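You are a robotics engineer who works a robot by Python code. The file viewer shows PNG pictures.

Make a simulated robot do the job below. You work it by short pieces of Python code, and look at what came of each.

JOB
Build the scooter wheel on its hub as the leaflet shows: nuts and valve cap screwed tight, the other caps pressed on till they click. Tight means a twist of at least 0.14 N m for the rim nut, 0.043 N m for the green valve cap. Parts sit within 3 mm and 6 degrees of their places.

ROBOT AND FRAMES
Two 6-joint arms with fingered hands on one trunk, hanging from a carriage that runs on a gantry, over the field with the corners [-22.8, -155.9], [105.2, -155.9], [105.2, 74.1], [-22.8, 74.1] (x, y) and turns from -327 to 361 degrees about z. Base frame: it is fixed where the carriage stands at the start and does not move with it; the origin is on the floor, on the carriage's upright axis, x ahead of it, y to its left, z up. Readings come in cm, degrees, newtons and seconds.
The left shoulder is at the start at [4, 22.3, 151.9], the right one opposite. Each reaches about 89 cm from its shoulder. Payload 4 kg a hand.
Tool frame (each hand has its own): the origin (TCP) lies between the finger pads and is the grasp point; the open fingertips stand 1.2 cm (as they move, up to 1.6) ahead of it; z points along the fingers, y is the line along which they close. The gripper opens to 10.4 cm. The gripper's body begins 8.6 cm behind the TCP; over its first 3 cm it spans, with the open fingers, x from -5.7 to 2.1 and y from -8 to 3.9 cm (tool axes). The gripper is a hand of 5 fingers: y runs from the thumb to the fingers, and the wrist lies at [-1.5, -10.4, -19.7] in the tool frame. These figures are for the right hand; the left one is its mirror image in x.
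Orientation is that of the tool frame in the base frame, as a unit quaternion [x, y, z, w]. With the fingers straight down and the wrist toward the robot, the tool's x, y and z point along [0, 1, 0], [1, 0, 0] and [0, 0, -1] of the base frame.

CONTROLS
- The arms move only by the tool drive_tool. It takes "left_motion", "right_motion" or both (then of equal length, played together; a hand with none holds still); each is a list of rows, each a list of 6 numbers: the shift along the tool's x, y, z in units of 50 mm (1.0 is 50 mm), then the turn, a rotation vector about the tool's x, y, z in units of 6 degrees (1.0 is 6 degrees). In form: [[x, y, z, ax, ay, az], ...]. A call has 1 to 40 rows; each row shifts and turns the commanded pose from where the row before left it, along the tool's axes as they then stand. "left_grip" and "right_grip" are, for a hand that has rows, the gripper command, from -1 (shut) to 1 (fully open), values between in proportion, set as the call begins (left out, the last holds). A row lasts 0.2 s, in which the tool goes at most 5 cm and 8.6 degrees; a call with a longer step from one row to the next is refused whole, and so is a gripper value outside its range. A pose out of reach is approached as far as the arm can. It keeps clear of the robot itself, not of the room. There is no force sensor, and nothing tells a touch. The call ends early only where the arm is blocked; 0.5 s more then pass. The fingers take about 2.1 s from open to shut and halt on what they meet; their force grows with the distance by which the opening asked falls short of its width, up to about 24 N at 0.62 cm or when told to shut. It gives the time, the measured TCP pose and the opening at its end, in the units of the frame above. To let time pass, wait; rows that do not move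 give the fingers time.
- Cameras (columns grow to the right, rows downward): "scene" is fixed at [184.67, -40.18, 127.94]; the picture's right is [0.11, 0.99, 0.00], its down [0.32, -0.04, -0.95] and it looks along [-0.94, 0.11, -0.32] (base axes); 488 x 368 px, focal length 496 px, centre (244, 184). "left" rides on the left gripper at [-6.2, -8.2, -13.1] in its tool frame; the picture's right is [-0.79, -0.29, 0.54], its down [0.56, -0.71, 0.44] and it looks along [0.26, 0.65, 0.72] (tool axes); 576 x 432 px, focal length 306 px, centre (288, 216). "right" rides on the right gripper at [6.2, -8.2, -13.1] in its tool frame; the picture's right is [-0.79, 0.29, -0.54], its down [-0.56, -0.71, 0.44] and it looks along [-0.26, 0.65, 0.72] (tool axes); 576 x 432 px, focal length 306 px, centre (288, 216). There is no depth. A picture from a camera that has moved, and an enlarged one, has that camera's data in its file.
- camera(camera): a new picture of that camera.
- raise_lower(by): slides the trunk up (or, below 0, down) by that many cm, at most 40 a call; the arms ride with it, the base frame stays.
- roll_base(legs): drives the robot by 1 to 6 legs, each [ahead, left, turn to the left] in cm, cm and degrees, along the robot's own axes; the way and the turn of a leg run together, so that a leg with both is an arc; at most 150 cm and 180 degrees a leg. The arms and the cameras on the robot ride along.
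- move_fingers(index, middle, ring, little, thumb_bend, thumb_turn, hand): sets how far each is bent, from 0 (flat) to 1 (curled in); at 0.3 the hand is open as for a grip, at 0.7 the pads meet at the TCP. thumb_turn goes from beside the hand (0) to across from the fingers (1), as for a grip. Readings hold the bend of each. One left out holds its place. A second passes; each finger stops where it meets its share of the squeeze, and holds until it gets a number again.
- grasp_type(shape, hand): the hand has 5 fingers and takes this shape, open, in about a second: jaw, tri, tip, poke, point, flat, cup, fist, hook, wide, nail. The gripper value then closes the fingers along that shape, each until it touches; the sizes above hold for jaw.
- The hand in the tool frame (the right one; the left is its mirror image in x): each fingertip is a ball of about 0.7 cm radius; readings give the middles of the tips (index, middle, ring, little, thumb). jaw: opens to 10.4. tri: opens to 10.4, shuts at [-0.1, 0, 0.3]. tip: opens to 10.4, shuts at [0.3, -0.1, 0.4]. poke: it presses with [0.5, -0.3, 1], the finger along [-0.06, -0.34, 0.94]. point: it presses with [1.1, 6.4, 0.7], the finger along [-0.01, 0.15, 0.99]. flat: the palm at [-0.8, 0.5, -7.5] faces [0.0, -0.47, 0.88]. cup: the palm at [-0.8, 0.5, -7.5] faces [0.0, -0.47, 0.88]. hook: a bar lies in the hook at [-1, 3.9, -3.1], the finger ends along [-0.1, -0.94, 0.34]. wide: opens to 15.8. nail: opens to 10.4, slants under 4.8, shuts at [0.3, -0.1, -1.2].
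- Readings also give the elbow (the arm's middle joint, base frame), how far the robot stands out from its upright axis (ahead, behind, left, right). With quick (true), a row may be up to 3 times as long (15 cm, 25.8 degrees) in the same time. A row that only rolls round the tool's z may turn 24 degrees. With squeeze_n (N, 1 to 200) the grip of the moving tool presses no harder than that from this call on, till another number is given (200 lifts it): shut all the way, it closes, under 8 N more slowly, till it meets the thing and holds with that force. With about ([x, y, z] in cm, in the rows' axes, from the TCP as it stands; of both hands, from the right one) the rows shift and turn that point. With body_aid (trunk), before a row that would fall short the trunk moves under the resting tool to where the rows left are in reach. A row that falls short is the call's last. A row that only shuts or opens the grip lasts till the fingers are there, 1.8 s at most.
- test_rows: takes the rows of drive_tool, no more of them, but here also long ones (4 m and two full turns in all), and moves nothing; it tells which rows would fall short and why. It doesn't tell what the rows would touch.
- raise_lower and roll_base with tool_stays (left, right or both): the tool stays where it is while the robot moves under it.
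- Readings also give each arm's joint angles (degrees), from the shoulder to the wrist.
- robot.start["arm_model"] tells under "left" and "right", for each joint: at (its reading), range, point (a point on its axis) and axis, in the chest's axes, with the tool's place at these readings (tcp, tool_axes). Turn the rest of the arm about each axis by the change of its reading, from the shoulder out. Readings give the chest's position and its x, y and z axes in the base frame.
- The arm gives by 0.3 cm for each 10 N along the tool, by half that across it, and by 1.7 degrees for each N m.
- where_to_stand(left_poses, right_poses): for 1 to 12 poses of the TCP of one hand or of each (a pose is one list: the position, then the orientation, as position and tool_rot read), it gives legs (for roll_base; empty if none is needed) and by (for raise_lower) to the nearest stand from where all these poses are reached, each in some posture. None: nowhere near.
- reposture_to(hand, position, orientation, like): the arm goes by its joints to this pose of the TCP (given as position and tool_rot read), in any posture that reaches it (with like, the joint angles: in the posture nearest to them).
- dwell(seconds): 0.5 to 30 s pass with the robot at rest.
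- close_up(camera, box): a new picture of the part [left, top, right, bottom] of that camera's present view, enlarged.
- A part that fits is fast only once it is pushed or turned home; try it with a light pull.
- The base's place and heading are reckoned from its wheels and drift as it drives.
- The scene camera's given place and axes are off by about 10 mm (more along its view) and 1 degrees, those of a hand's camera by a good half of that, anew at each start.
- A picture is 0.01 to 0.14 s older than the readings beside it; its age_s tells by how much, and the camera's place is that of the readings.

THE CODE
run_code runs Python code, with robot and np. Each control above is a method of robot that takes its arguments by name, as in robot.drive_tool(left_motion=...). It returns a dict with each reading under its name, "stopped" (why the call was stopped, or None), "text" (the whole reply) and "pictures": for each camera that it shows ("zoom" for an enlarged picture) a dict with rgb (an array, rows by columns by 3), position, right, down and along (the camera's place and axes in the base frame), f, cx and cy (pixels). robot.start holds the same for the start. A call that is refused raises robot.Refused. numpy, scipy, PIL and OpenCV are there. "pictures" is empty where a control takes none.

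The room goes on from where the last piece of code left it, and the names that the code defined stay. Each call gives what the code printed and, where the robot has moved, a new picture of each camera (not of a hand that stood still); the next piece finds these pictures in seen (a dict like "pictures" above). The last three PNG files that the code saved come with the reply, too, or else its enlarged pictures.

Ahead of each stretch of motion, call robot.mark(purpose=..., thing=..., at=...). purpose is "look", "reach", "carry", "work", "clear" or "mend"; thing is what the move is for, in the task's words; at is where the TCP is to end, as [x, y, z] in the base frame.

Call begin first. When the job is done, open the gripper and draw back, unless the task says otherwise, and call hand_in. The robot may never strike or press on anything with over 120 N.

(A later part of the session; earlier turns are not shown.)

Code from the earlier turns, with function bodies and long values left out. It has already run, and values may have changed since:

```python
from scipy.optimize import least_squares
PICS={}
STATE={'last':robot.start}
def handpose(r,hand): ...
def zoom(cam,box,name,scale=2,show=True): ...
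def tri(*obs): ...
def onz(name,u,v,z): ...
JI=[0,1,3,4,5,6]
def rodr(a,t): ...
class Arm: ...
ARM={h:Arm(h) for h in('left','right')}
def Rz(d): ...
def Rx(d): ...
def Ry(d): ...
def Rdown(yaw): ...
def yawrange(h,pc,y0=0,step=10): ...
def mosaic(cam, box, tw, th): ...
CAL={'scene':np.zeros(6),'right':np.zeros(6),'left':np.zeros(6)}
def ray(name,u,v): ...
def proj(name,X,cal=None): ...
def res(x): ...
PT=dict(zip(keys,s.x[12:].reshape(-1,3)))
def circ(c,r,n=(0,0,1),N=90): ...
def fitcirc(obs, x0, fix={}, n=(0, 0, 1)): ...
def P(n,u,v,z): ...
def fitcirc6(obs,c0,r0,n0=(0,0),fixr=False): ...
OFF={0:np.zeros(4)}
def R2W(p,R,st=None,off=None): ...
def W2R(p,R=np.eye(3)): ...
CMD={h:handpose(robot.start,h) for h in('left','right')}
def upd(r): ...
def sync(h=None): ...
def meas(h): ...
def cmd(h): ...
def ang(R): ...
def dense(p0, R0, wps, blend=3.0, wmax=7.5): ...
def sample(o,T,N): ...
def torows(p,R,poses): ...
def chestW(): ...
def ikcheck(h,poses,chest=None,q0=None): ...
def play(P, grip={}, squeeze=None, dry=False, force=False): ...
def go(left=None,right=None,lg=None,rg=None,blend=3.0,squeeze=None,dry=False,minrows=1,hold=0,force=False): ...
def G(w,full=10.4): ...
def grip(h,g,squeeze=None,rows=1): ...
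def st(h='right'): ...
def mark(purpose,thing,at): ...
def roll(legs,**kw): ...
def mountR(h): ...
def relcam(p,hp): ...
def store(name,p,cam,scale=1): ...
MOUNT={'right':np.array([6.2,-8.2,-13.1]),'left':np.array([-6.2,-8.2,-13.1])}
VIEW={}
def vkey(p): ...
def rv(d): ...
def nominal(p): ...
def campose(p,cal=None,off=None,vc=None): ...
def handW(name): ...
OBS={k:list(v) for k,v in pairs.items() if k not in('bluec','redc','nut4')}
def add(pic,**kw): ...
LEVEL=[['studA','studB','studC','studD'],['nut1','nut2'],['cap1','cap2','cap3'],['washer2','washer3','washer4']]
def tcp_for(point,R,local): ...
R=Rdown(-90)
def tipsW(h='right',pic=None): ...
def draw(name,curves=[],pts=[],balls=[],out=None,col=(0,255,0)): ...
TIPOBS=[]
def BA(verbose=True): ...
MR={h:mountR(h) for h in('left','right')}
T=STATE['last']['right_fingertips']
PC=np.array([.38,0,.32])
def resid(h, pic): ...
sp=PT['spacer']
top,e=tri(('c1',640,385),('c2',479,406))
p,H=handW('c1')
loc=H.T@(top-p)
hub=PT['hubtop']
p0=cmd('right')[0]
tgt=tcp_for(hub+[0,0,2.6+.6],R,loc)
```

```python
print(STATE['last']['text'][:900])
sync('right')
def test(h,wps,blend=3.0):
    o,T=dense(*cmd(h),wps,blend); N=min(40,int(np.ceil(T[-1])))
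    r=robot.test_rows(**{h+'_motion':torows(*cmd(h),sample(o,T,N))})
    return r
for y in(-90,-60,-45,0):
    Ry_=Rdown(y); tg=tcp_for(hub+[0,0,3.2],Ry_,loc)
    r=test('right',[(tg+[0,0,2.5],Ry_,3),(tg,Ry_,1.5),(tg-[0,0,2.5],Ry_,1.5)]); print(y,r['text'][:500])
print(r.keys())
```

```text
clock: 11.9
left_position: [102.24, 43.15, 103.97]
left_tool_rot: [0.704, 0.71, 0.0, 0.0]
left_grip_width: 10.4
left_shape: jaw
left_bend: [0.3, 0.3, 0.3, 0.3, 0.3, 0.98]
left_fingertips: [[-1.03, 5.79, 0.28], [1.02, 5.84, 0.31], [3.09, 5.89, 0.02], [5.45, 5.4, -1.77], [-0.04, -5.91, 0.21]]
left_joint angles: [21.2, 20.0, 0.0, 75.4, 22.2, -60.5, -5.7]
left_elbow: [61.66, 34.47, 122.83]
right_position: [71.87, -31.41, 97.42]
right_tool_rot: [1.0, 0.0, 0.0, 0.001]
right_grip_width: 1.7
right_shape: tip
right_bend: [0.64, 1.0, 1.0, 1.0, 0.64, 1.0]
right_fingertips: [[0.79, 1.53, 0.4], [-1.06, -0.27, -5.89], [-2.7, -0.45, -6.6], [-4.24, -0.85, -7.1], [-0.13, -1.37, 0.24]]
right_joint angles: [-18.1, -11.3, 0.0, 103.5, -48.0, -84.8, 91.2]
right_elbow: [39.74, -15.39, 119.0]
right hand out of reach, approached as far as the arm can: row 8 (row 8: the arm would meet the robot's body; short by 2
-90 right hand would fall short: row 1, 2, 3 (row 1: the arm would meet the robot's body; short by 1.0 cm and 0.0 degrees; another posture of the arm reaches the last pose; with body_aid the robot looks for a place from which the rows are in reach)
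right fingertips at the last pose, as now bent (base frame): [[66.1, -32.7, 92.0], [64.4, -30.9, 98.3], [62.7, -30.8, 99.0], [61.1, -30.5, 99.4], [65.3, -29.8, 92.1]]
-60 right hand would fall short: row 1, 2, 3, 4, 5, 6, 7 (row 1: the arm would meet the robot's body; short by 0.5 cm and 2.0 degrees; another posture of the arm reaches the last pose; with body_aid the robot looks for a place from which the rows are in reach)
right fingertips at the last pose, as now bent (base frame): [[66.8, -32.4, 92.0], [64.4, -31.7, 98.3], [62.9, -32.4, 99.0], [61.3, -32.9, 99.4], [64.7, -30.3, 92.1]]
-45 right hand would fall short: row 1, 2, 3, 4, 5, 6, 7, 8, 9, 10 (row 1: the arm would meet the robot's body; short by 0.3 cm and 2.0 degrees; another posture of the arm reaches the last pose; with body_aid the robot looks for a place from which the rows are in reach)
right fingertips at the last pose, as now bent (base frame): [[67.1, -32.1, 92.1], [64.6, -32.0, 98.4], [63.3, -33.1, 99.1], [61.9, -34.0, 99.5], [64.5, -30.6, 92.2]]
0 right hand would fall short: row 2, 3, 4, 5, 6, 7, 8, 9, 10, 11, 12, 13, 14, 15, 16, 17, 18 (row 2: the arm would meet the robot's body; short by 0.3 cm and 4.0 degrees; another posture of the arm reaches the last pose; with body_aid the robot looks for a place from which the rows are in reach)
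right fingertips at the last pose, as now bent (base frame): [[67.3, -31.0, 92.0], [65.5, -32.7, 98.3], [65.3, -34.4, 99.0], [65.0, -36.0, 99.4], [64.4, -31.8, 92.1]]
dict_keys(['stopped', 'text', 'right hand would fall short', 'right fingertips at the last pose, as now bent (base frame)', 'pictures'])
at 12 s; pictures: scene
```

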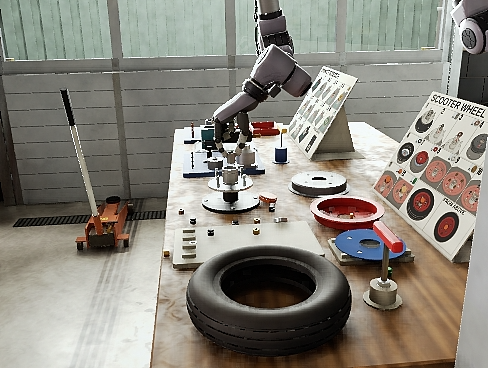

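```python
def short(r):
    return [v for k,v in r.items() if 'fall short' in k or 'out of reach' in k]
cur=cmd('right')[0]
for y in(-70,-60,-45,-30,0):
    Ry_=Rdown(y); tg=tcp_for(hub+[0,0,3.2],Ry_,loc)
    mid=tcp_for(cur+R@loc+[-1,0,0],Rdown(min(y,-60)),loc)
    wp=[(mid,Rdown(min(y,-60)),3),(tg+[0,0,1.5],Ry_,3),(tg,Ry_,1.5),(tg-[0,0,2.5],Ry_,1.5)]
    r=test('right',wp); print(y,r['text'][:200].split('\n')[0]); go(right=wp,dry=True)
```

```text
-70 right hand would fall short: row 2, 3, 4, 5, 6 (row 2: the arm would meet the robot's body; short by 0.2 cm and 4.0 degrees; another posture of the arm reaches the last pose; with body_aid the robot l
right 9 {'err': 0, 'jump': np.float64(5.1), 'margin': array([ 31.,  12.,  33., 116.,  32.,  82.]), 'q': array([-34.,  -9., 103., -48., -61.,  85.])}
-60 right hand would fall short: row 2, 3, 4, 5, 6, 7, 8 (row 2: the arm would meet the robot's body; short by 0.2 cm and 4.0 degrees; another posture of the arm reaches the last pose; with body_aid the r
right 11 {'err': 0, 'jump': np.float64(4.8), 'margin': array([ 29.,  12.,  31., 116.,  32.,  82.]), 'q': array([-36.,  -7., 105., -45., -54.,  78.])}
-45 right hand would fall short: row 2, 3, 4, 5, 6, 7, 8, 9, 10 (row 2: the arm would meet the robot's body; short by 0.2 cm and 5.0 degrees; another posture of the arm reaches the last pose; with body_ai
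right 12 {'err': 0, 'jump': np.float64(5.0), 'margin': array([ 26.,  12.,  29., 116.,  32.,  82.]), 'q': array([-39.,  -3., 106., -39., -45.,  65.])}
-30 right hand would fall short: row 2, 3, 4, 5, 6, 7, 8, 9, 10, 11, 12 (row 2: the arm would meet the robot's body; short by 0.2 cm and 5.0 degrees; another posture of the arm reaches the last pose; with
right 15 {'err': 0, 'jump': np.float64(4.3), 'margin': array([ 23.,  12.,  27., 116.,  32.,  82.]), 'q': array([-41.,   1., 108., -29., -38.,  50.])}
0 right hand would fall short: row 2, 3, 4, 5, 6, 7, 8, 9, 10, 11, 12, 13, 14, 15, 16, 17 (row 2: the arm would meet the robot's body; short by 0.2 cm and 5.0 degrees; another posture of the arm reaches
right 20 {'err': 0, 'jump': np.float64(5.4), 'margin': array([ 20.,  12.,  24., 116.,  32.,  83.]), 'q': array([-43.,  12., 113.,   3., -32.,   9.])}
at 12 s; pictures: scene
```

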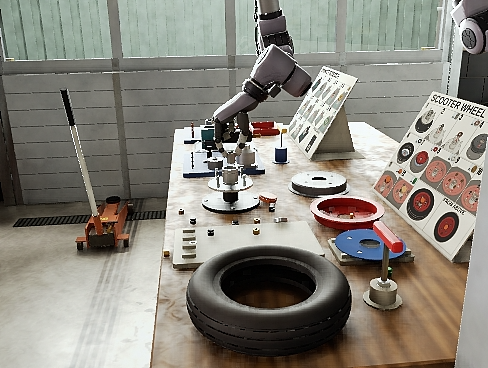

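```python
import re
def fkW(h,q,chest=None):
    c,C=chestW() if chest is None else chest; p,Rr=ARM[h].fk(q); return c+C@p,C@Rr
def jtest(h,qs):
    r=robot.test_rows(**{h+'_motion':torows(*cmd(h),[fkW(h,q) for q in qs])}); s=short(r)
    if not s: return None
    return int(re.search(r'row (\d+)',s[0]).group(1))-1,s[0]
q0=np.array(STATE['last']['right_joint angles'])[JI]
print(fkW('right',q0)[0]-meas('right')[0])
for el in(60,105):
  for pitch in(-55,-40,-25,-10,5,20,35,50):
    qa=q0.copy();qa[1]=8; qb=qa.copy();qb[0]=pitch;qb[2]=el
    qs=list(np.linspace(q0,qa,4)[1:])+list(np.linspace(qa,qb,12)[1:])
    for rl in np.arange(6,-23,-1.5): q=qb.copy();q[1]=rl;qs.append(q)
    o=jtest('right',qs)
    print(el,pitch,None if o is None else (qs[o[0]][:3],re.search(r'\(row \d+: (.{30})',o[1]).group(1)))
```

```text
[ 0.23 -0.02 -0.07]
60 -55 (array([-55., -12.,  60.]), "the arm would meet the robot's")
60 -40 (array([-40. , -10.5,  60. ]), "the arm would meet the robot's")
60 -25 (array([-25., -12.,  60.]), "the arm would meet the robot's")
60 -10 (array([-10., -12.,  60.]), "the arm would meet the robot's")
60 5 (array([  5., -12.,  60.]), "the arm would meet the robot's")
60 20 (array([ 20. , -13.5,  60. ]), "the arm would meet the robot's")
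60 35 (array([ 35., -18.,  60.]), "the arm would meet the robot's")
60 50 None
105 -55 (array([-55., -12., 105.]), "the arm would meet the robot's")
105 -40 (array([-40. , -10.5, 105. ]), "the arm would meet the robot's")
105 -25 (array([-25., -12., 105.]), "the arm would meet the robot's")
105 -10 (array([-10., -12., 105.]), "the arm would meet the robot's")
105 5 (array([  5., -12., 105.]), "the arm would meet the robot's")
105 20 (array([ 20. , -13.5, 105. ]), "the arm would meet the robot's")
105 35 (array([ 35., -18., 105.]), "the arm would meet the robot's")
105 50 None
at 12 s; pictures: scene
```

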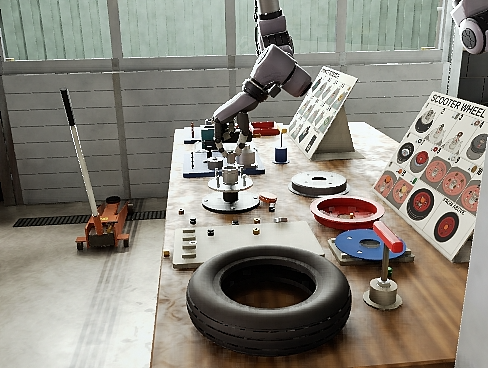

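```python
for h in ARM: ARM[h].rng[1,0]=-9.5
def play(P,grip={},squeeze=None,dry=False,force=False):
    N=len(next(iter(P.values())))
    if dry:
        for h in P: print(h,N,ikcheck(h,P[h]))
    idx=np.unique(np.linspace(0,N-1,min(N,40)).round().astype(int))
    t=robot.test_rows(**{h+'_motion':torows(*cmd(h),[P[h][i] for i in idx]) for h in P})
    if short(t):
        print('TEST:',short(t))
        if not(dry or force): raise RuntimeError('would fall short')
    if dry: return
    nch=int(np.ceil(N/40)); ed=np.linspace(0,N,nch+1).astype(int)
    for a,b in zip(ed[:-1],ed[1:]):
        kw={}
        for h in P:
            kw[h+'_motion']=torows(*cmd(h),P[h][a:b])
            if a==0 and grip.get(h) is not None: kw[h+'_grip']=float(np.clip(grip[h],-1,1))
        if squeeze and a==0: kw['squeeze_n']=squeeze
        r=upd(robot.drive_tool(**kw))
        if r['stopped'] or short(r):
            print(r['stopped'],short(r))
            for h in P: sync(h)
            raise RuntimeError('stopped')
        for h in P: CMD[h]=W2R(*P[h][b-1])
    return r
def ikpose(h,p,Rw,chest=None,seeds=None):
    c,C=chestW() if chest is None else (np.array(chest[:3],float),Rz(chest[3])); a=ARM[h]
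    out=[]
    for s in seeds or [[10,15,80,0,-50,0],[10,15,80,60,-60,-60],[10,15,80,-60,-60,60]]:
        q,e=a.ik(C.T@(p-c),C.T@Rw,s,80); out.append((round(e,2),q.round(0)))
    return min(out,key=lambda o:o[0])
def Rtilt(yaw,pitch=0,roll=0): return Rdown(yaw)@Rx(pitch)@Ry(roll)   # pitch>0: tool y dips toward tool z
w1=PT['washer1']; print(w1,np.linalg.norm((w1-hub)[:2]),np.degrees(np.arctan2(*(w1-hub)[1::-1])))
Rd=Rtilt(52,14)
print('drag',ikpose('right',tcp_for(w1+[0,0,.6],Rd,[1.1,11,-3.9]),Rd),Rd@[0,.88,.47])
for n,p,y in[('bearing',[81.5,-21.3,83.8],78),('bearing',[81.5,-21.3,83.8],-102),('hub',hub+[0,0,2],78),('hub',hub+[0,0,2],-45),('orange',[66,-21.6,84],-12),('cap1',PT['cap1'],78),('cap1',PT['cap1'],0),('nut1',PT['nut1'],0),('w',[61.6,-36.5,83],-50),('tray',[90,-20,84],0),('tray',[90,-20,84],-12),('tray',[86,-20,84],-50)]:
    print(n,y,ikpose('right',np.array(p,float),Rdown(y)))
R=Rdown(-45); tg=tcp_for(hub+[0,0,3.2],R,loc)
wp=[(cur+[-1.5,-2,0],Rdown(-75),3),(tg+[0,0,1.5],R,3),(tg,R,1.5)]
go(right=wp,dry=True)
```

```text
[ 63.43 -34.18  83.2 ] 3.7756380874977373 -128.46775571655388
drag (0.0, array([-36.,  35.,  89.,  63., -42., -72.])) [ 0.46  0.58 -0.67]
bearing 78 (0.0, array([  4.,   6.,  72.,  45., -72., -91.]))
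bearing -102 (np.float64(8.31), array([  8., -10.,  49., -53., -78., 128.]))
hub 78 (0.0, array([-32.,  36., 112.,  68., -65., -77.]))
hub -45 (0.0, array([-39.,  -4., 110., -38., -47.,  62.]))
orange -12 (np.float64(0.45), array([-35., -10.,  89., -34., -19.,  33.]))
cap1 78 (0.0, array([-11.,   8.,  86.,  47., -71., -90.]))
cap1 0 (0.0, array([-25.,  -7.,  88.,  -8., -26.,   1.]))
nut1 0 (0.0, array([-26.,  25.,  82.,  33., -21.,  -8.]))
w -50 (0.0, array([-36.,   6.,  83., -50., -33.,  94.]))
tray 0 (0.0, array([  2.,  -7.,  65., -12., -31.,   7.]))
tray -12 (0.0, array([  2.,  -9.,  62., -31., -30.,  32.]))
tray -50 (np.float64(5.45), array([  0., -10.,  58., -61., -47.,  86.]))
right 11 {'err': np.float64(1.27), 'jump': np.float64(4.3), 'margin': array([ 25.,   0.,  29., 116.,  31.,  82.]), 'q': array([-40.,  -4., 112., -37., -48.,  61.])}
at 12 s; pictures: scene
```

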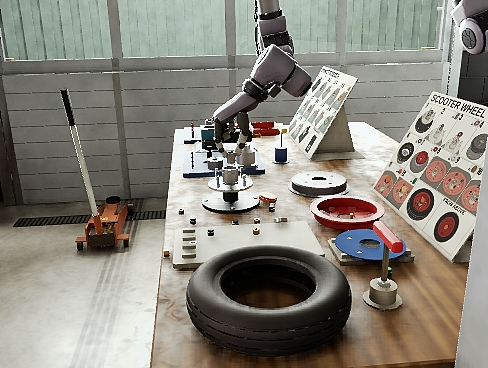

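```python
mark('carry','spacer',tg-[0,0,2.2])
go(right=wp); st()
zoom('right',[190,220,382,364],'d1')
zoom('scene',[190,140,272,202],'d2')
```

```text
right t 14.6 pos [ 65.5  -31.43  95.06] err [0.03 0.07 0.26] roterr [0.32 0.13 0.  ] w 1.72 bend [0.64, 1.0, 1.0, 1.0, 0.64, 1.0] 
  tips [[0.79, 1.53, 0.4], [-1.06, -0.27, -5.89], [-2.7, -0.45, -6.6], [-4.24, -0.76, -6.98], [0.11, -1.45, 0.29]] q [-40.0, -4.4, 0.0, 112.6, -36.3, -49.1, 60.2]
at 15 s; pictures: scene, right, d1.png, d2.png
```

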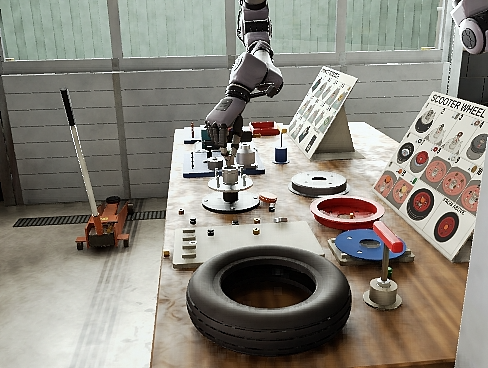

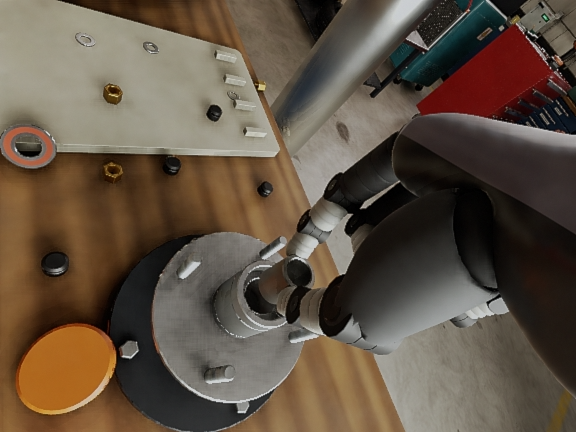

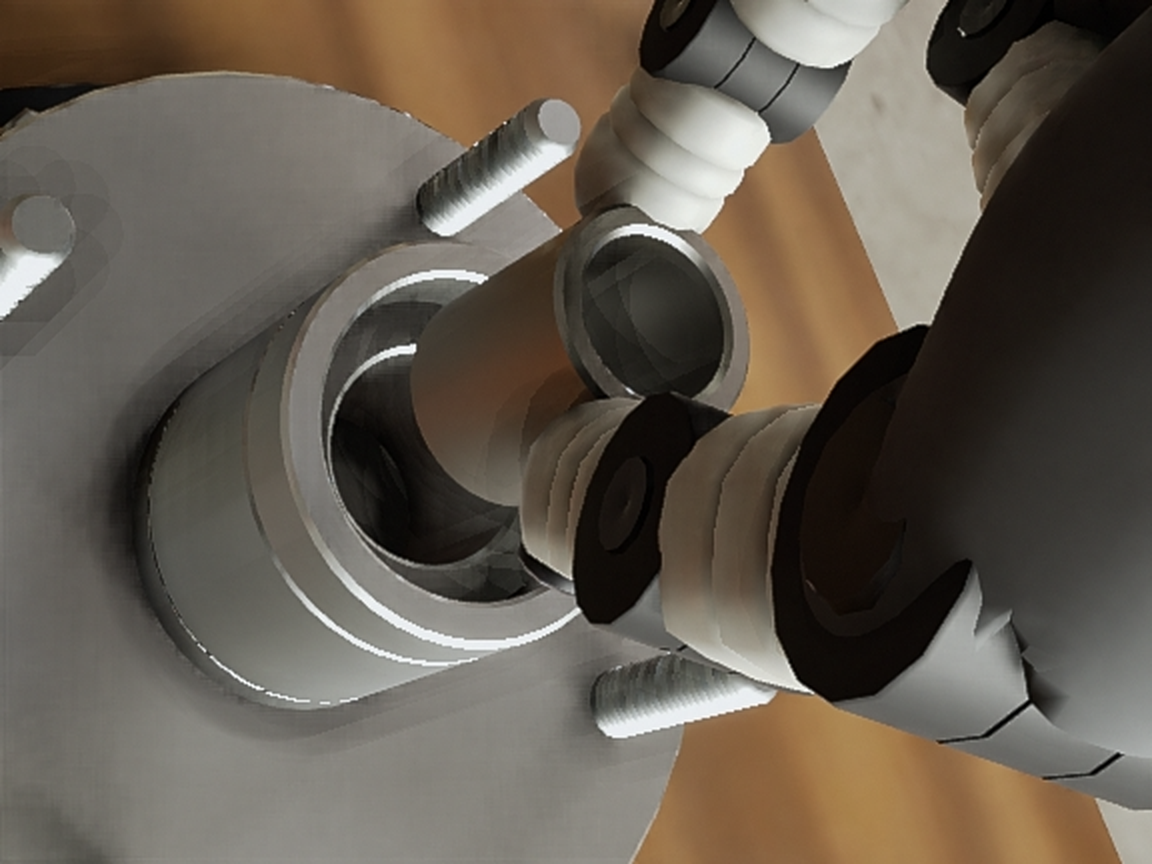

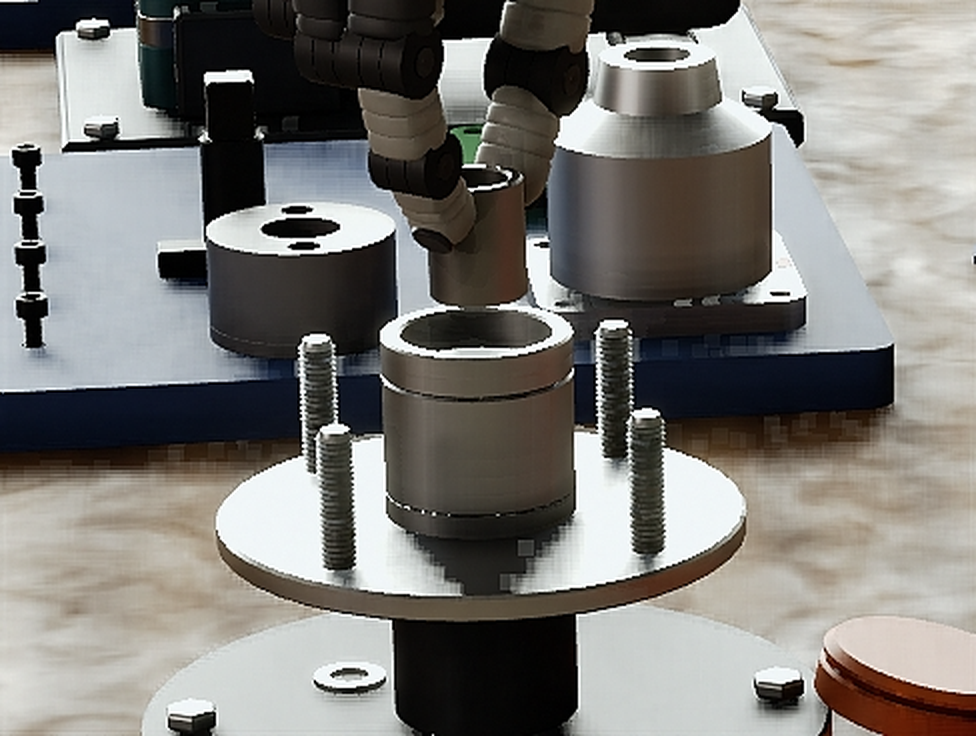

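```python
zoom('right',[0,120,416,432],'d3')
zoom('right',[0,0,288,216],'d4')
```

```text
at 15 s; pictures: d3.png, d4.png
```

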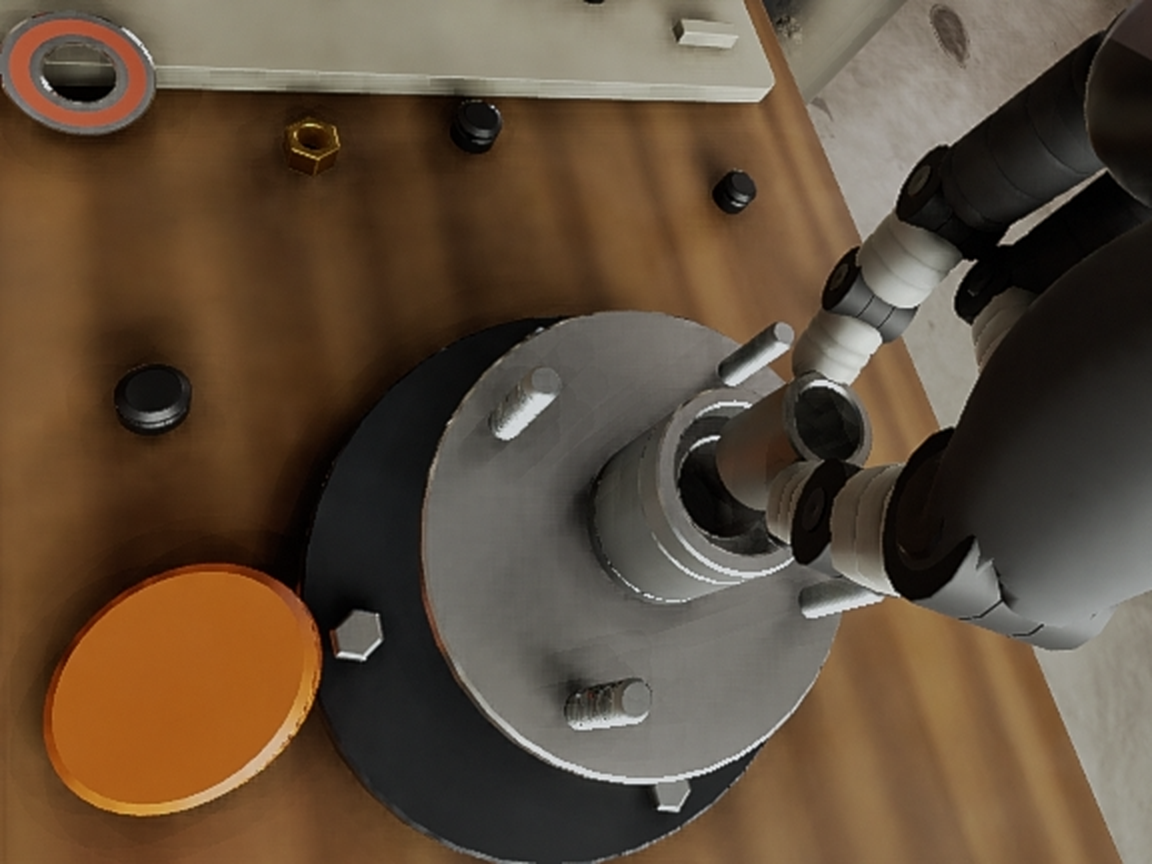

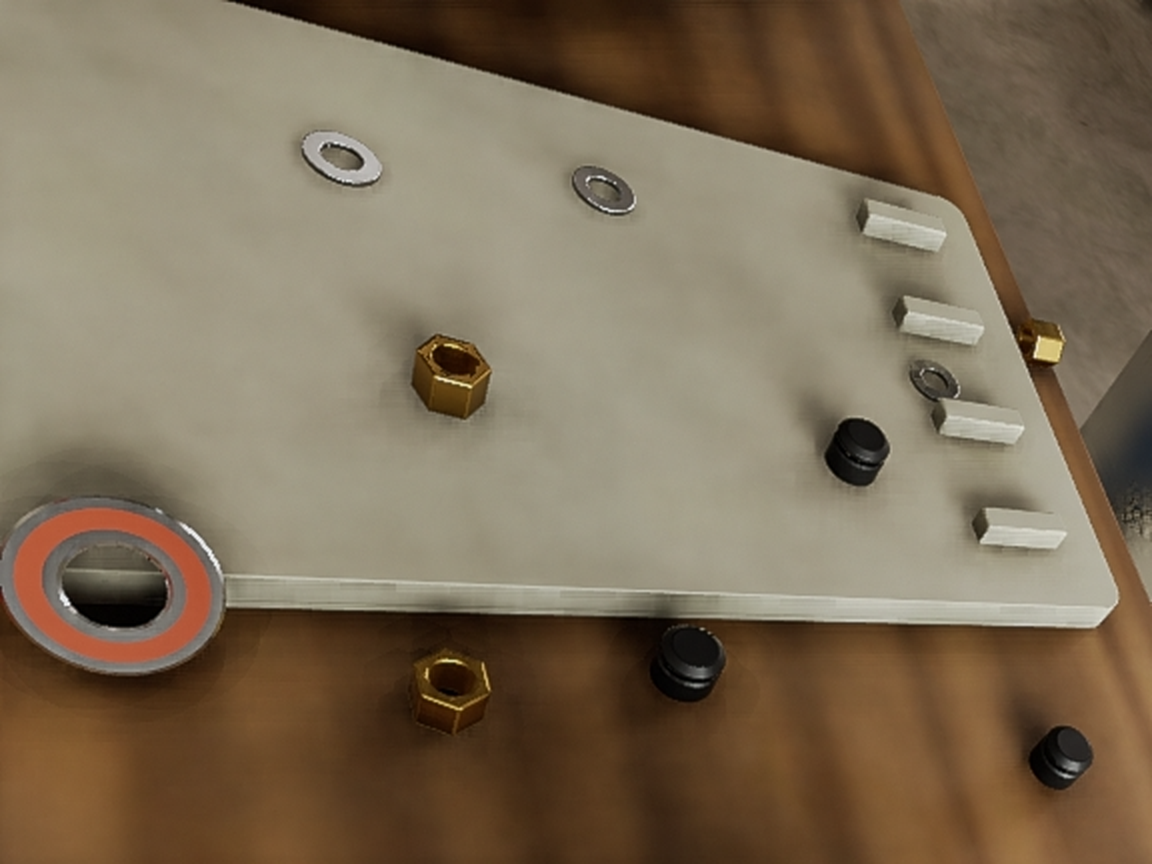

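```python
add('d3',studA=(545,379),studB=(637,698),studD=(783,333),cap1=(156,387),bolt2=(361,635))
add('d1',studD=(559,121),studA=(41,223))
add('d4',washer3=(342,158),washer4=(604,190),washer2=(934,381),nut3=(455,357),nut2=(453,677),cap4=(863,434),cap2=(692,647),cap3=(1070,742),rib1=(986,508),rib2=(944,399),rib3=(902,296),rib4=(866,199),rib2b=(1016,406),rib3b=(977,311),rib4b=(940,217))
add('d2',studA=(647,413),studB=(613,325),studC=(316,339),studD=(334,429),washer1=(350,676),bolt1=(191,708),bolt2=(779,676),hubtop=(477,330))
add('r1',washer1=(587,628))
BA()
def fitmodel(model,x0,obs,prior=None):
    # model(x)-> dict of curves (N,3); obs: list of (pic,curve,[(u,v)...])
    def rs(x):
        M=model(x); r=[]
        for nm,key,pts in obs:
            C=proj(nm,M[key]); c,_=campose(PICS[nm]); k=np.linalg.norm(M[key].mean(0)-c)/(PICS[nm]['f']*PICS[nm]['scale'])
            for q in pts:
                i=min(np.argmin(((C-q)**2).sum(1)),len(C)-2); t=C[i+1]-C[i]; t/=np.linalg.norm(t)+1e-12
                d=np.array(q)-C[i]; r.append((t[0]*d[1]-t[1]*d[0])/max(1.5,0.01/k))
        if prior: r+=list(prior(x))
        return np.array(r)
    s=least_squares(rs,np.array(x0,float)); sd=np.sqrt(np.diag(np.linalg.pinv(s.jac.T@s.jac)))
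    return s.x,sd,round(float(np.sqrt(np.mean(s.fun**2))),2)
def cyl(c,n,r,h,N=241):
    n=np.array(n,float);n/=np.linalg.norm(n)
    return {'top':circ(c,r,n,N),'bot':circ(np.array(c)-h*n,r,n,N)}
x,sd,e=fitmodel(lambda x:{'o':circ(x[:3],x[3],N=241),'i':circ(x[:3],x[4],N=241),'s':circ(x[:3]-[0,0,x[6]],x[5],N=241)},[*hub,1.95,1.68,1.15,1.0],
 [('d1','o',[(291,420),(330,295),(400,252),(330,545),(420,630),(490,642),(560,620)]),('d1','i',[(323,420),(360,305),(440,270),(365,545),(480,603)]),('d1','s',[(333,410),(365,365),(410,349)]),
  ('d2','o',[(383,331),(571,329),(477,305),(477,357)]),('r1','i',[(534,305),(600,252),(688,322),(620,375)]),('r1','s',[(552,315),(595,296),(645,325)])])
print('bore',x,sd,e); HB=x[:3].copy()
x,sd,e=fitmodel(lambda x:cyl(x[:3],[x[3],x[4],1],x[5],x[6]),[65.8,-31.2,95.1,0,0,1.0,2.6],
 [('d1','top',[(555,295),(575,232),(620,207),(720,255),(749,340),(738,402),(585,370)]),('d1','bot',[(412,380),(425,332),(435,450),(500,503)]),('d2','top',[(524,179),(480,166)]),('d2','bot',[(432,293),(527,292),(480,305)])],prior=lambda x:[(x[6]-2.6)/.1])
n=np.array([x[3],x[4],1]);n/=np.linalg.norm(n)
print('spacer',x,sd,e,'bottom',x[:3]-x[6]*n,'tilt',np.degrees(n[:2]))
draw('d1',curves=list(cyl(x[:3],n,x[5],x[6]).values()))
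SP=(x.copy(),n)
```

```text
rms 0.6088110082940473
scene [-0.   -0.02 -0.72 -0.31 -0.44  0.94] +- [0.39 0.18 0.34 0.09 0.16 0.1 ]
right [-0.64  0.12  0.19 -0.08 -0.15  0.14] +- [0.06 0.07 0.08 0.12 0.11 0.12]
left [ 0.  0. -0. -0.  0.  0.] +- [0.35 0.35 0.35 0.35 0.35 0.35]
stand 1 [ 0.08  0.18 -0.   -0.15] +- [0.14 0.13 0.02 0.12]
('right', 0.0) [-0.    0.    0.01 -0.   -0.06 -0.  ]
('right', 2.7) [ 0.02  0.02  0.01 -0.03 -0.02 -0.04]
('right', 6.9) [-0.03 -0.01 -0.02  0.01 -0.    0.02]
('right', 14.6) [ 0.02 -0.   -0.01  0.05  0.    0.02]
bore [ 65.72 -31.27  91.75   2.     1.68   1.14   0.96] [0.01 0.01 0.02 0.01 0.01 0.01 0.03] 1.45
spacer [ 65.88 -31.27  95.12   0.01  -0.04   1.04   2.48] [0.01 0.01 0.   0.01 0.01 0.01 0.03] 1.31 bottom [ 65.86 -31.17  92.65] tilt [ 0.49 -2.13]
at 15 s; pictures: d1.png
```

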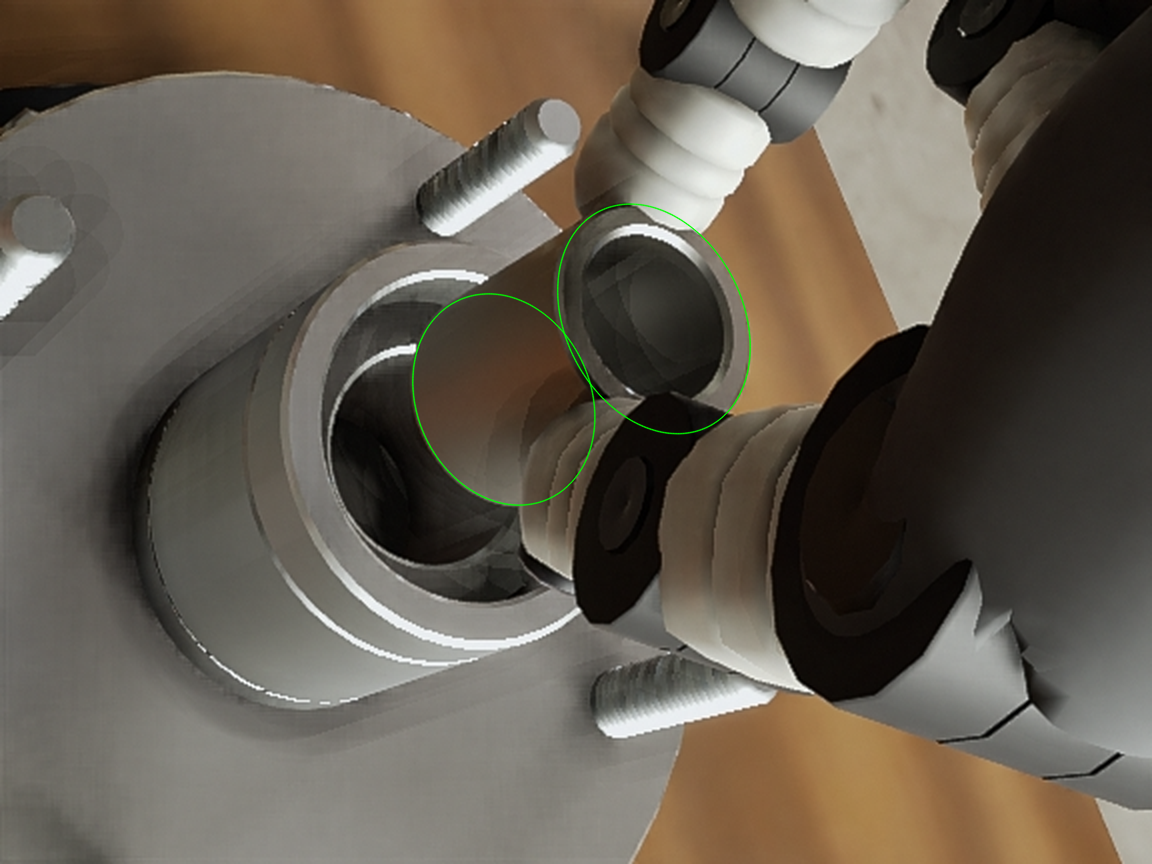

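```python
p0=cmd('right')[0]
d=np.array([-.13,-.07,0])
go(right=[(p0+d+[0,0,-.7],R,1),(p0+d+[0,0,-2.0],R,.6)],blend=.3); st()
zoom('scene',[190,140,272,202],'d2')
PICS['d2o']=PICS['d2']
mark('clear','spacer',p0+d+[0,0,-2])
grip('right',G(3.4)); st()
zoom('right',[190,220,382,364],'e1')
```

```text
right t 15.9 pos [ 65.52 -31.46  92.98] err [0.12 0.14 0.18] roterr [0.32 0.13 0.03] w 1.76 bend [0.65, 1.0, 1.0, 1.0, 0.65, 1.0] 
  tips [[0.79, 1.53, 0.4], [-1.06, -0.27, -5.89], [-2.7, -0.45, -6.6], [-4.24, -0.76, -6.98], [-0.1, -1.48, 0.29]] q [-39.2, -3.7, 0.0, 108.0, -38.1, -46.2, 63.6]
right t 17.4 pos [ 65.5  -31.46  93.  ] err [0.1  0.14 0.2 ] roterr [0.32 0.13 0.03] w 3.53 bend [0.58, 0.93, 0.96, 0.97, 0.57, 1.0] 
  tips [[0.84, 2.24, 0.43], [-1.05, -0.42, -4.8], [-2.63, -0.69, -5.59], [-4.22, -1.01, -6.23], [-0.06, -2.54, 0.27]] q [-39.2, -3.7, 0.0, 108.1, -38.0, -46.3, 63.6]
at 17 s; pictures: scene, right, d2.png, e1.png
```

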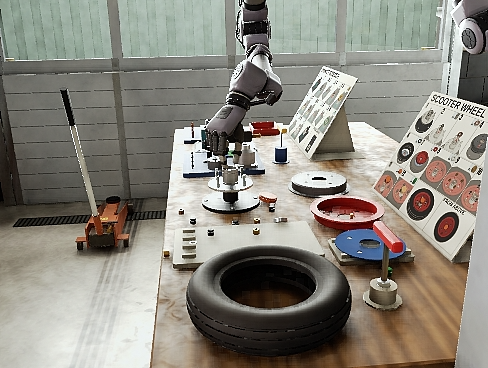

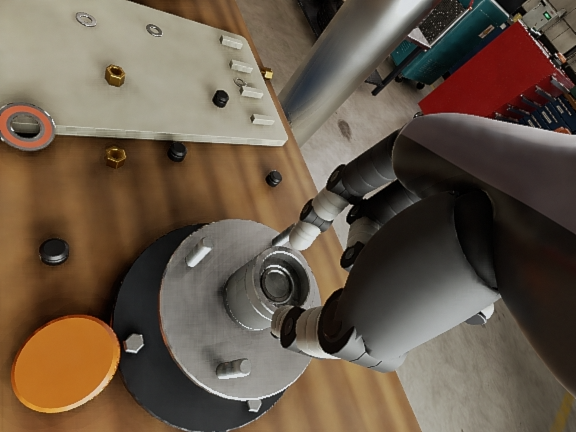

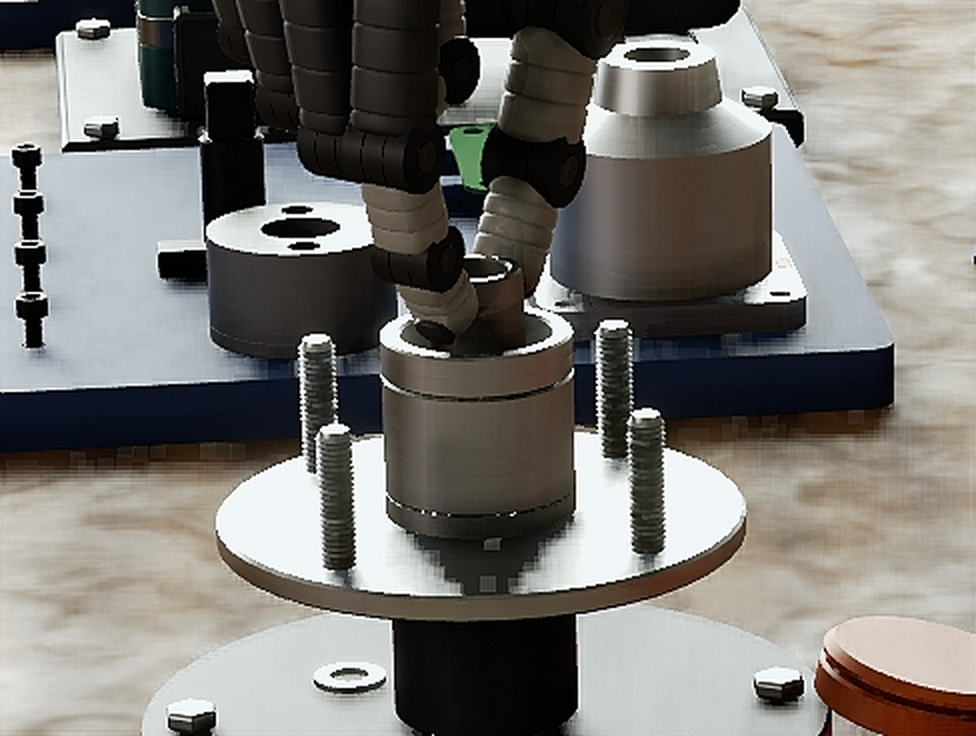

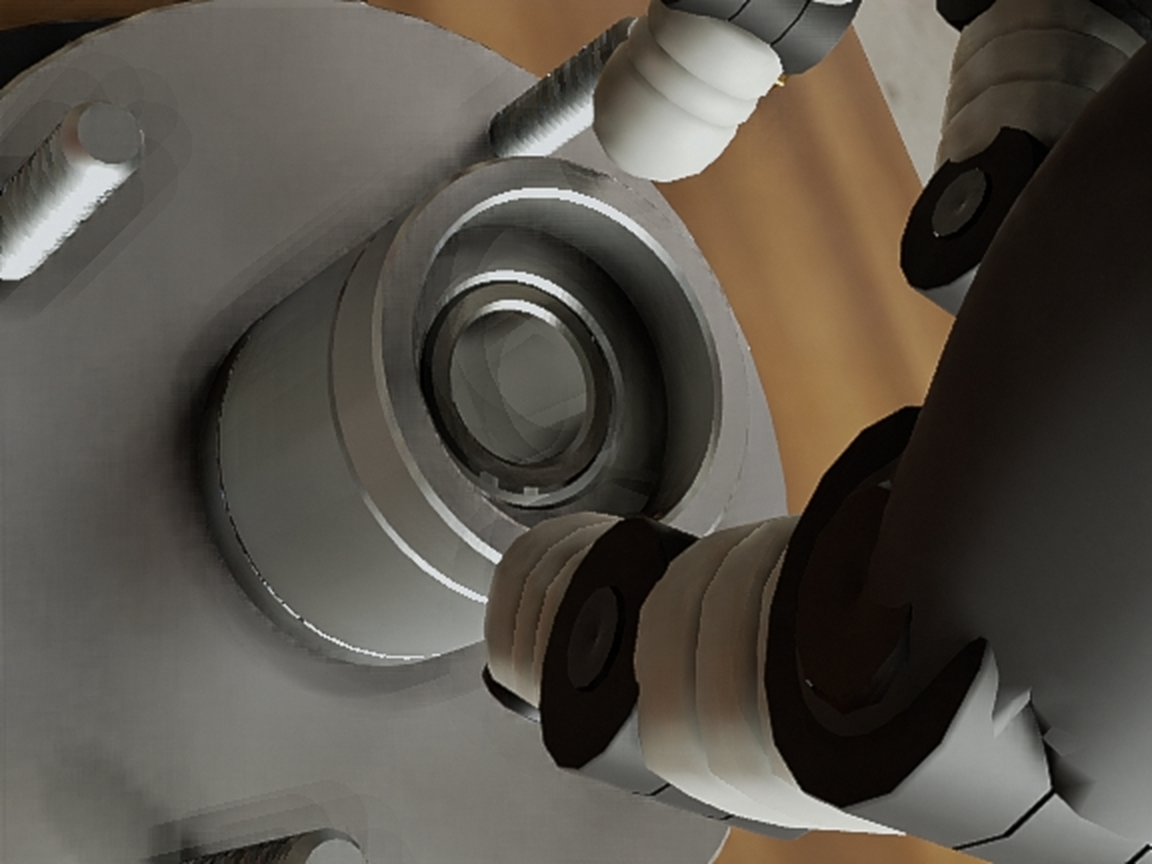

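```python
zoom('right',[0,90,96,162],'e2')
x,sd,e=fitmodel(lambda x:{**cyl(x[:3],[x[3],x[4],1],x[5],x[6]),'red':circ(x[:3],x[7],[x[3],x[4],1],241)},[81.5,-21.3,83.8,-.3,0,1.6,1.0,1.35],
 [('d4','red',[(13,575),(100,507),(211,595),(125,663),(45,522),(180,535),(45,635),(185,645)]),('r2','red',[(175,395),(222,352),(276,402),(230,446)]),
  ('s7','top',[(607,400),(700,371),(802,385),(650,379),(760,371)]),('s7','bot',[(640,429),(710,421),(780,423)]),('d4','top',[(0,575),(125,675),(224,600)])])
nb=np.array([x[3],x[4],1]);nb/=np.linalg.norm(nb); BE=x.copy()
print(x,sd,e,np.degrees(np.arccos(nb[2])))
draw('e2',curves=list(cyl(x[:3],nb,x[5],x[6]).values()))
draw('s7',curves=list(cyl(x[:3],nb,x[5],x[6]).values()))
print('tray edge',onz('d4',300,577,83.2),onz('d4',1000,601,83.2),'table',onz('d4',300,611,82.2),onz('d4',1000,627,82.2))
```

```text
[ 81.61 -21.16  83.71  -0.26  -0.04   1.6    0.81   1.42] [0.01 0.01 0.02 0.02 0.01 0.01 0.02 0.01] 1.75 14.770816740951483
tray edge [ 82.31 -24.02  83.2 ] [ 82.3  -40.66  83.2 ] table [ 82.19 -24.03  82.2 ] [ 82.1  -41.12  82.2 ]
at 17 s; pictures: e2.png, s7.png
```

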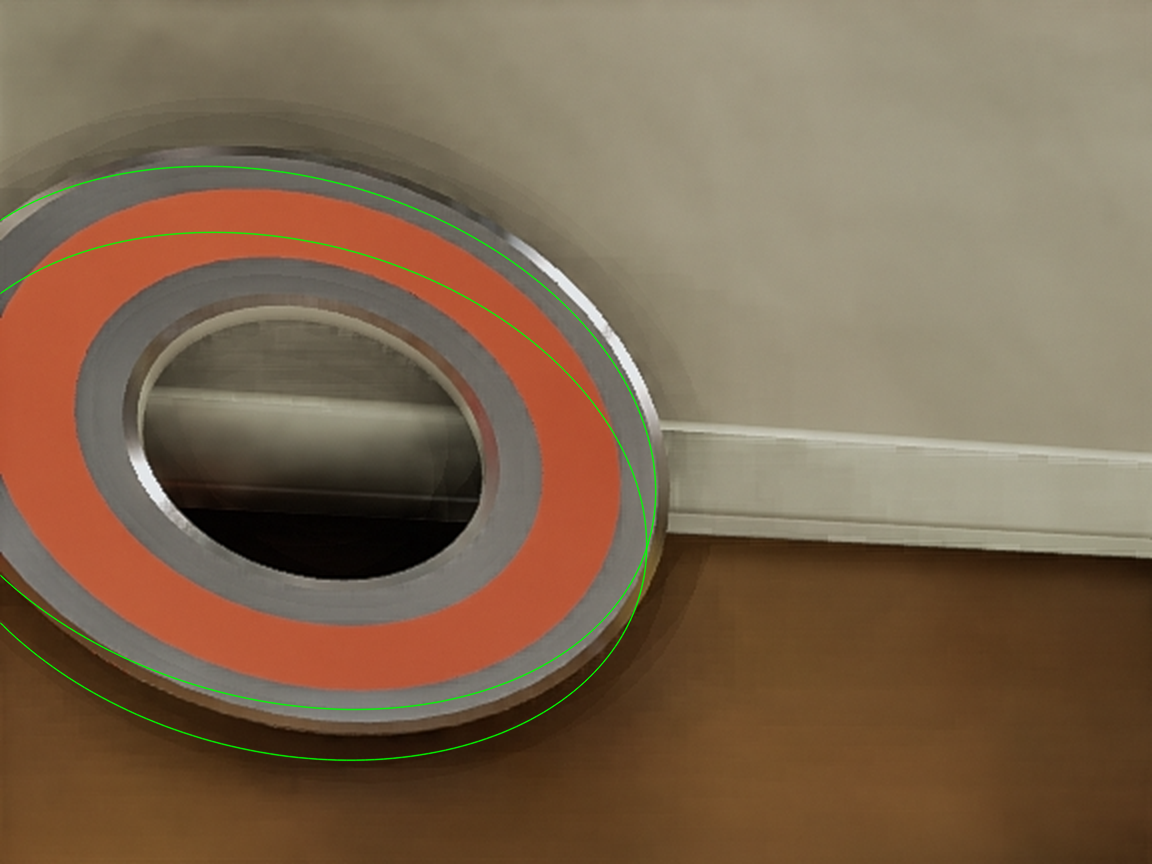

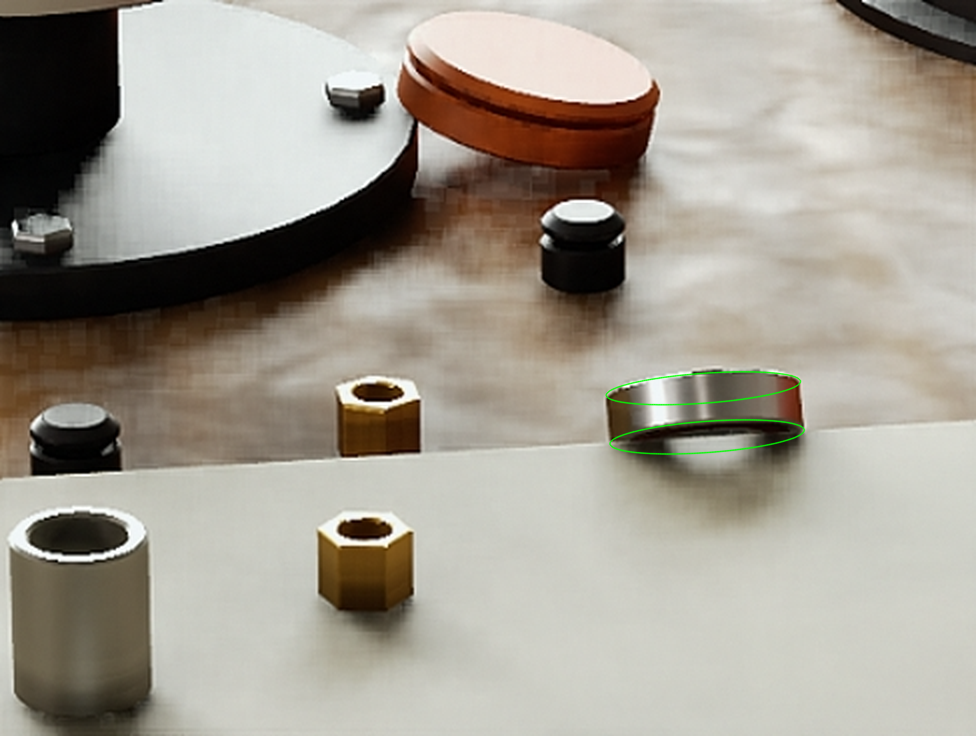

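```python
x,sd,e=fitmodel(lambda x:{**cyl(x[:3],[x[3],x[4],1],x[5],x[6]),'red':circ(x[:3],x[7],[x[3],x[4],1],241)},[81.4,-21.2,83.75,-.5,0,1.6,0.9,1.35],
 [('d4','red',[(13,575),(100,507),(211,595),(125,663),(45,522),(180,535),(45,635),(185,645)]),('r2','red',[(175,395),(222,352),(276,402),(230,446)]),
  ('e2','red',[(250,189),(620,480),(360,690),(60,250),(500,275),(100,600),(560,620)]),
  ('s7','top',[(607,400),(700,371),(802,385),(650,379),(760,371)]),('s7','bot',[(640,429),(710,421),(780,423)]),('d4','top',[(0,575),(224,600)])])
nb=np.array([x[3],x[4],1]);nb/=np.linalg.norm(nb); BE=x.copy()
print(x,sd,e,np.degrees(np.arccos(nb[2])))
draw('e2',curves=list(cyl(x[:3],nb,x[5],x[6]).values()))
print('lowest',cyl(x[:3],nb,x[5],x[6])['bot'][:,2].min())
```

```text
[ 81.6  -21.22  83.67  -0.67   0.04   1.59   0.81   1.36] [0.01 0.   0.02 0.03 0.01 0.01 0.02 0.  ] 1.93 33.883315721329
lowest 82.11198056620417
at 17 s; pictures: e2.png
```

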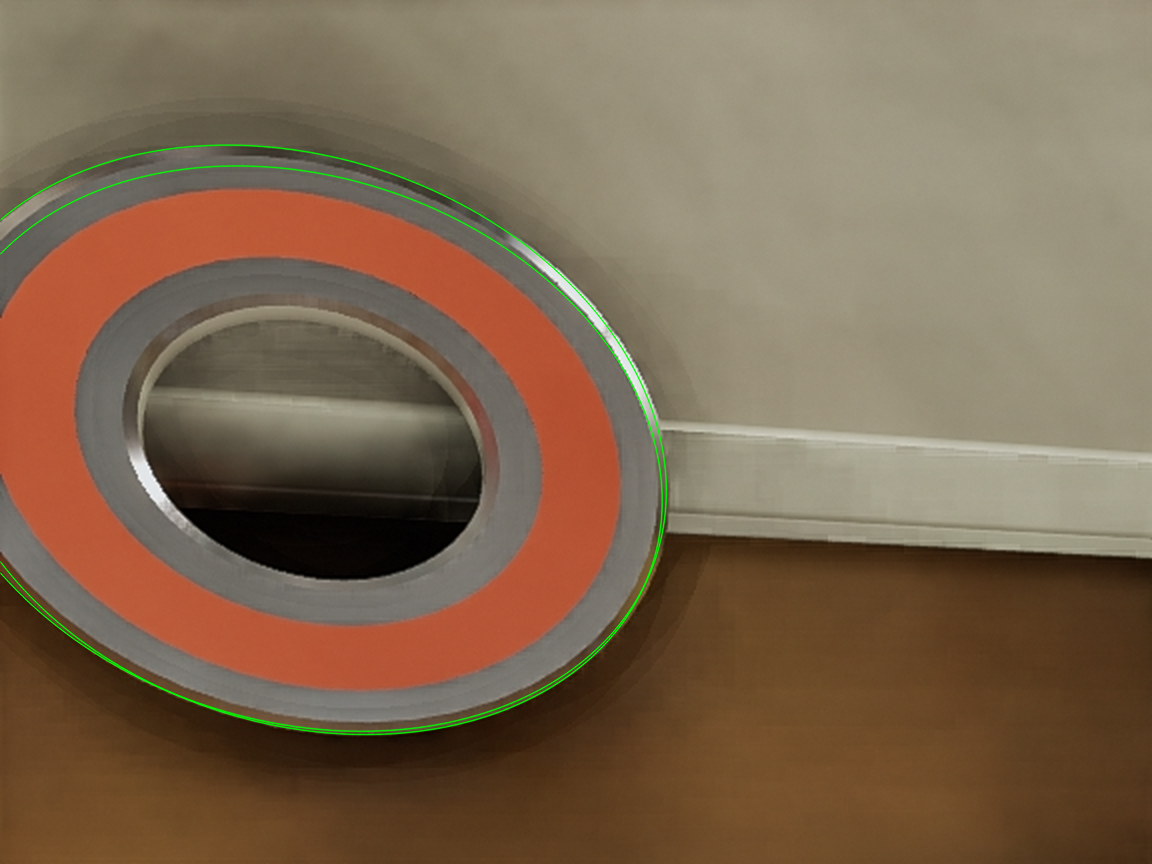

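```python
def Rpinch(yaw,roll=0,skew=12,pitch=0): return Rdown(yaw)@Rx(pitch)@Ry(roll)@Rz(skew)
nb=np.array([-np.sin(np.radians(32)),0,np.cos(np.radians(32))])
Rb=Rpinch(90,-12)
gp=np.array([81.62,-21.22,83.42])
tg=tcp_for(gp,Rb,PC); p0=cmd('right')[0]
mark('reach','bearing',tg)
wp=[(p0+[0,0,4],R,2.5),(np.array([76,-27,98]),Rpinch(35,-5),4.5),(tg+[-.5,0,7],Rb,4),(tg+[-.3,0,2.2],Rb,2)]
go(right=wp,dry=True)
go(right=wp,rg=G(4.8)); st()
zoom('right',[150,170,426,377],'f1')
zoom('scene',[235,175,317,237],'f2')
```

```text
right 20 {'err': 0, 'jump': np.float64(10.8), 'margin': array([ 25.,   5.,  23., 116.,  46.,  77.]), 'q': array([ -5.,   8.,  85.,  48., -66., -95.])}
right t 21.8 pos [ 81.58 -21.27  86.08] err [-0.03  0.02  0.07] roterr [ 0.24  0.08 -0.02] w 4.76 bend [0.52, 0.93, 0.95, 0.96, 0.54, 1.0] 
  tips [[0.74, 2.95, 0.45], [-1.05, -0.42, -4.8], [-2.64, -0.69, -5.51], [-4.22, -1.01, -6.23], [0.03, -3.14, 0.34]] q [-4.8, 7.6, 0.0, 84.4, 48.5, -65.6, -95.1]
at 22 s; pictures: scene, right, f1.png, f2.png
```

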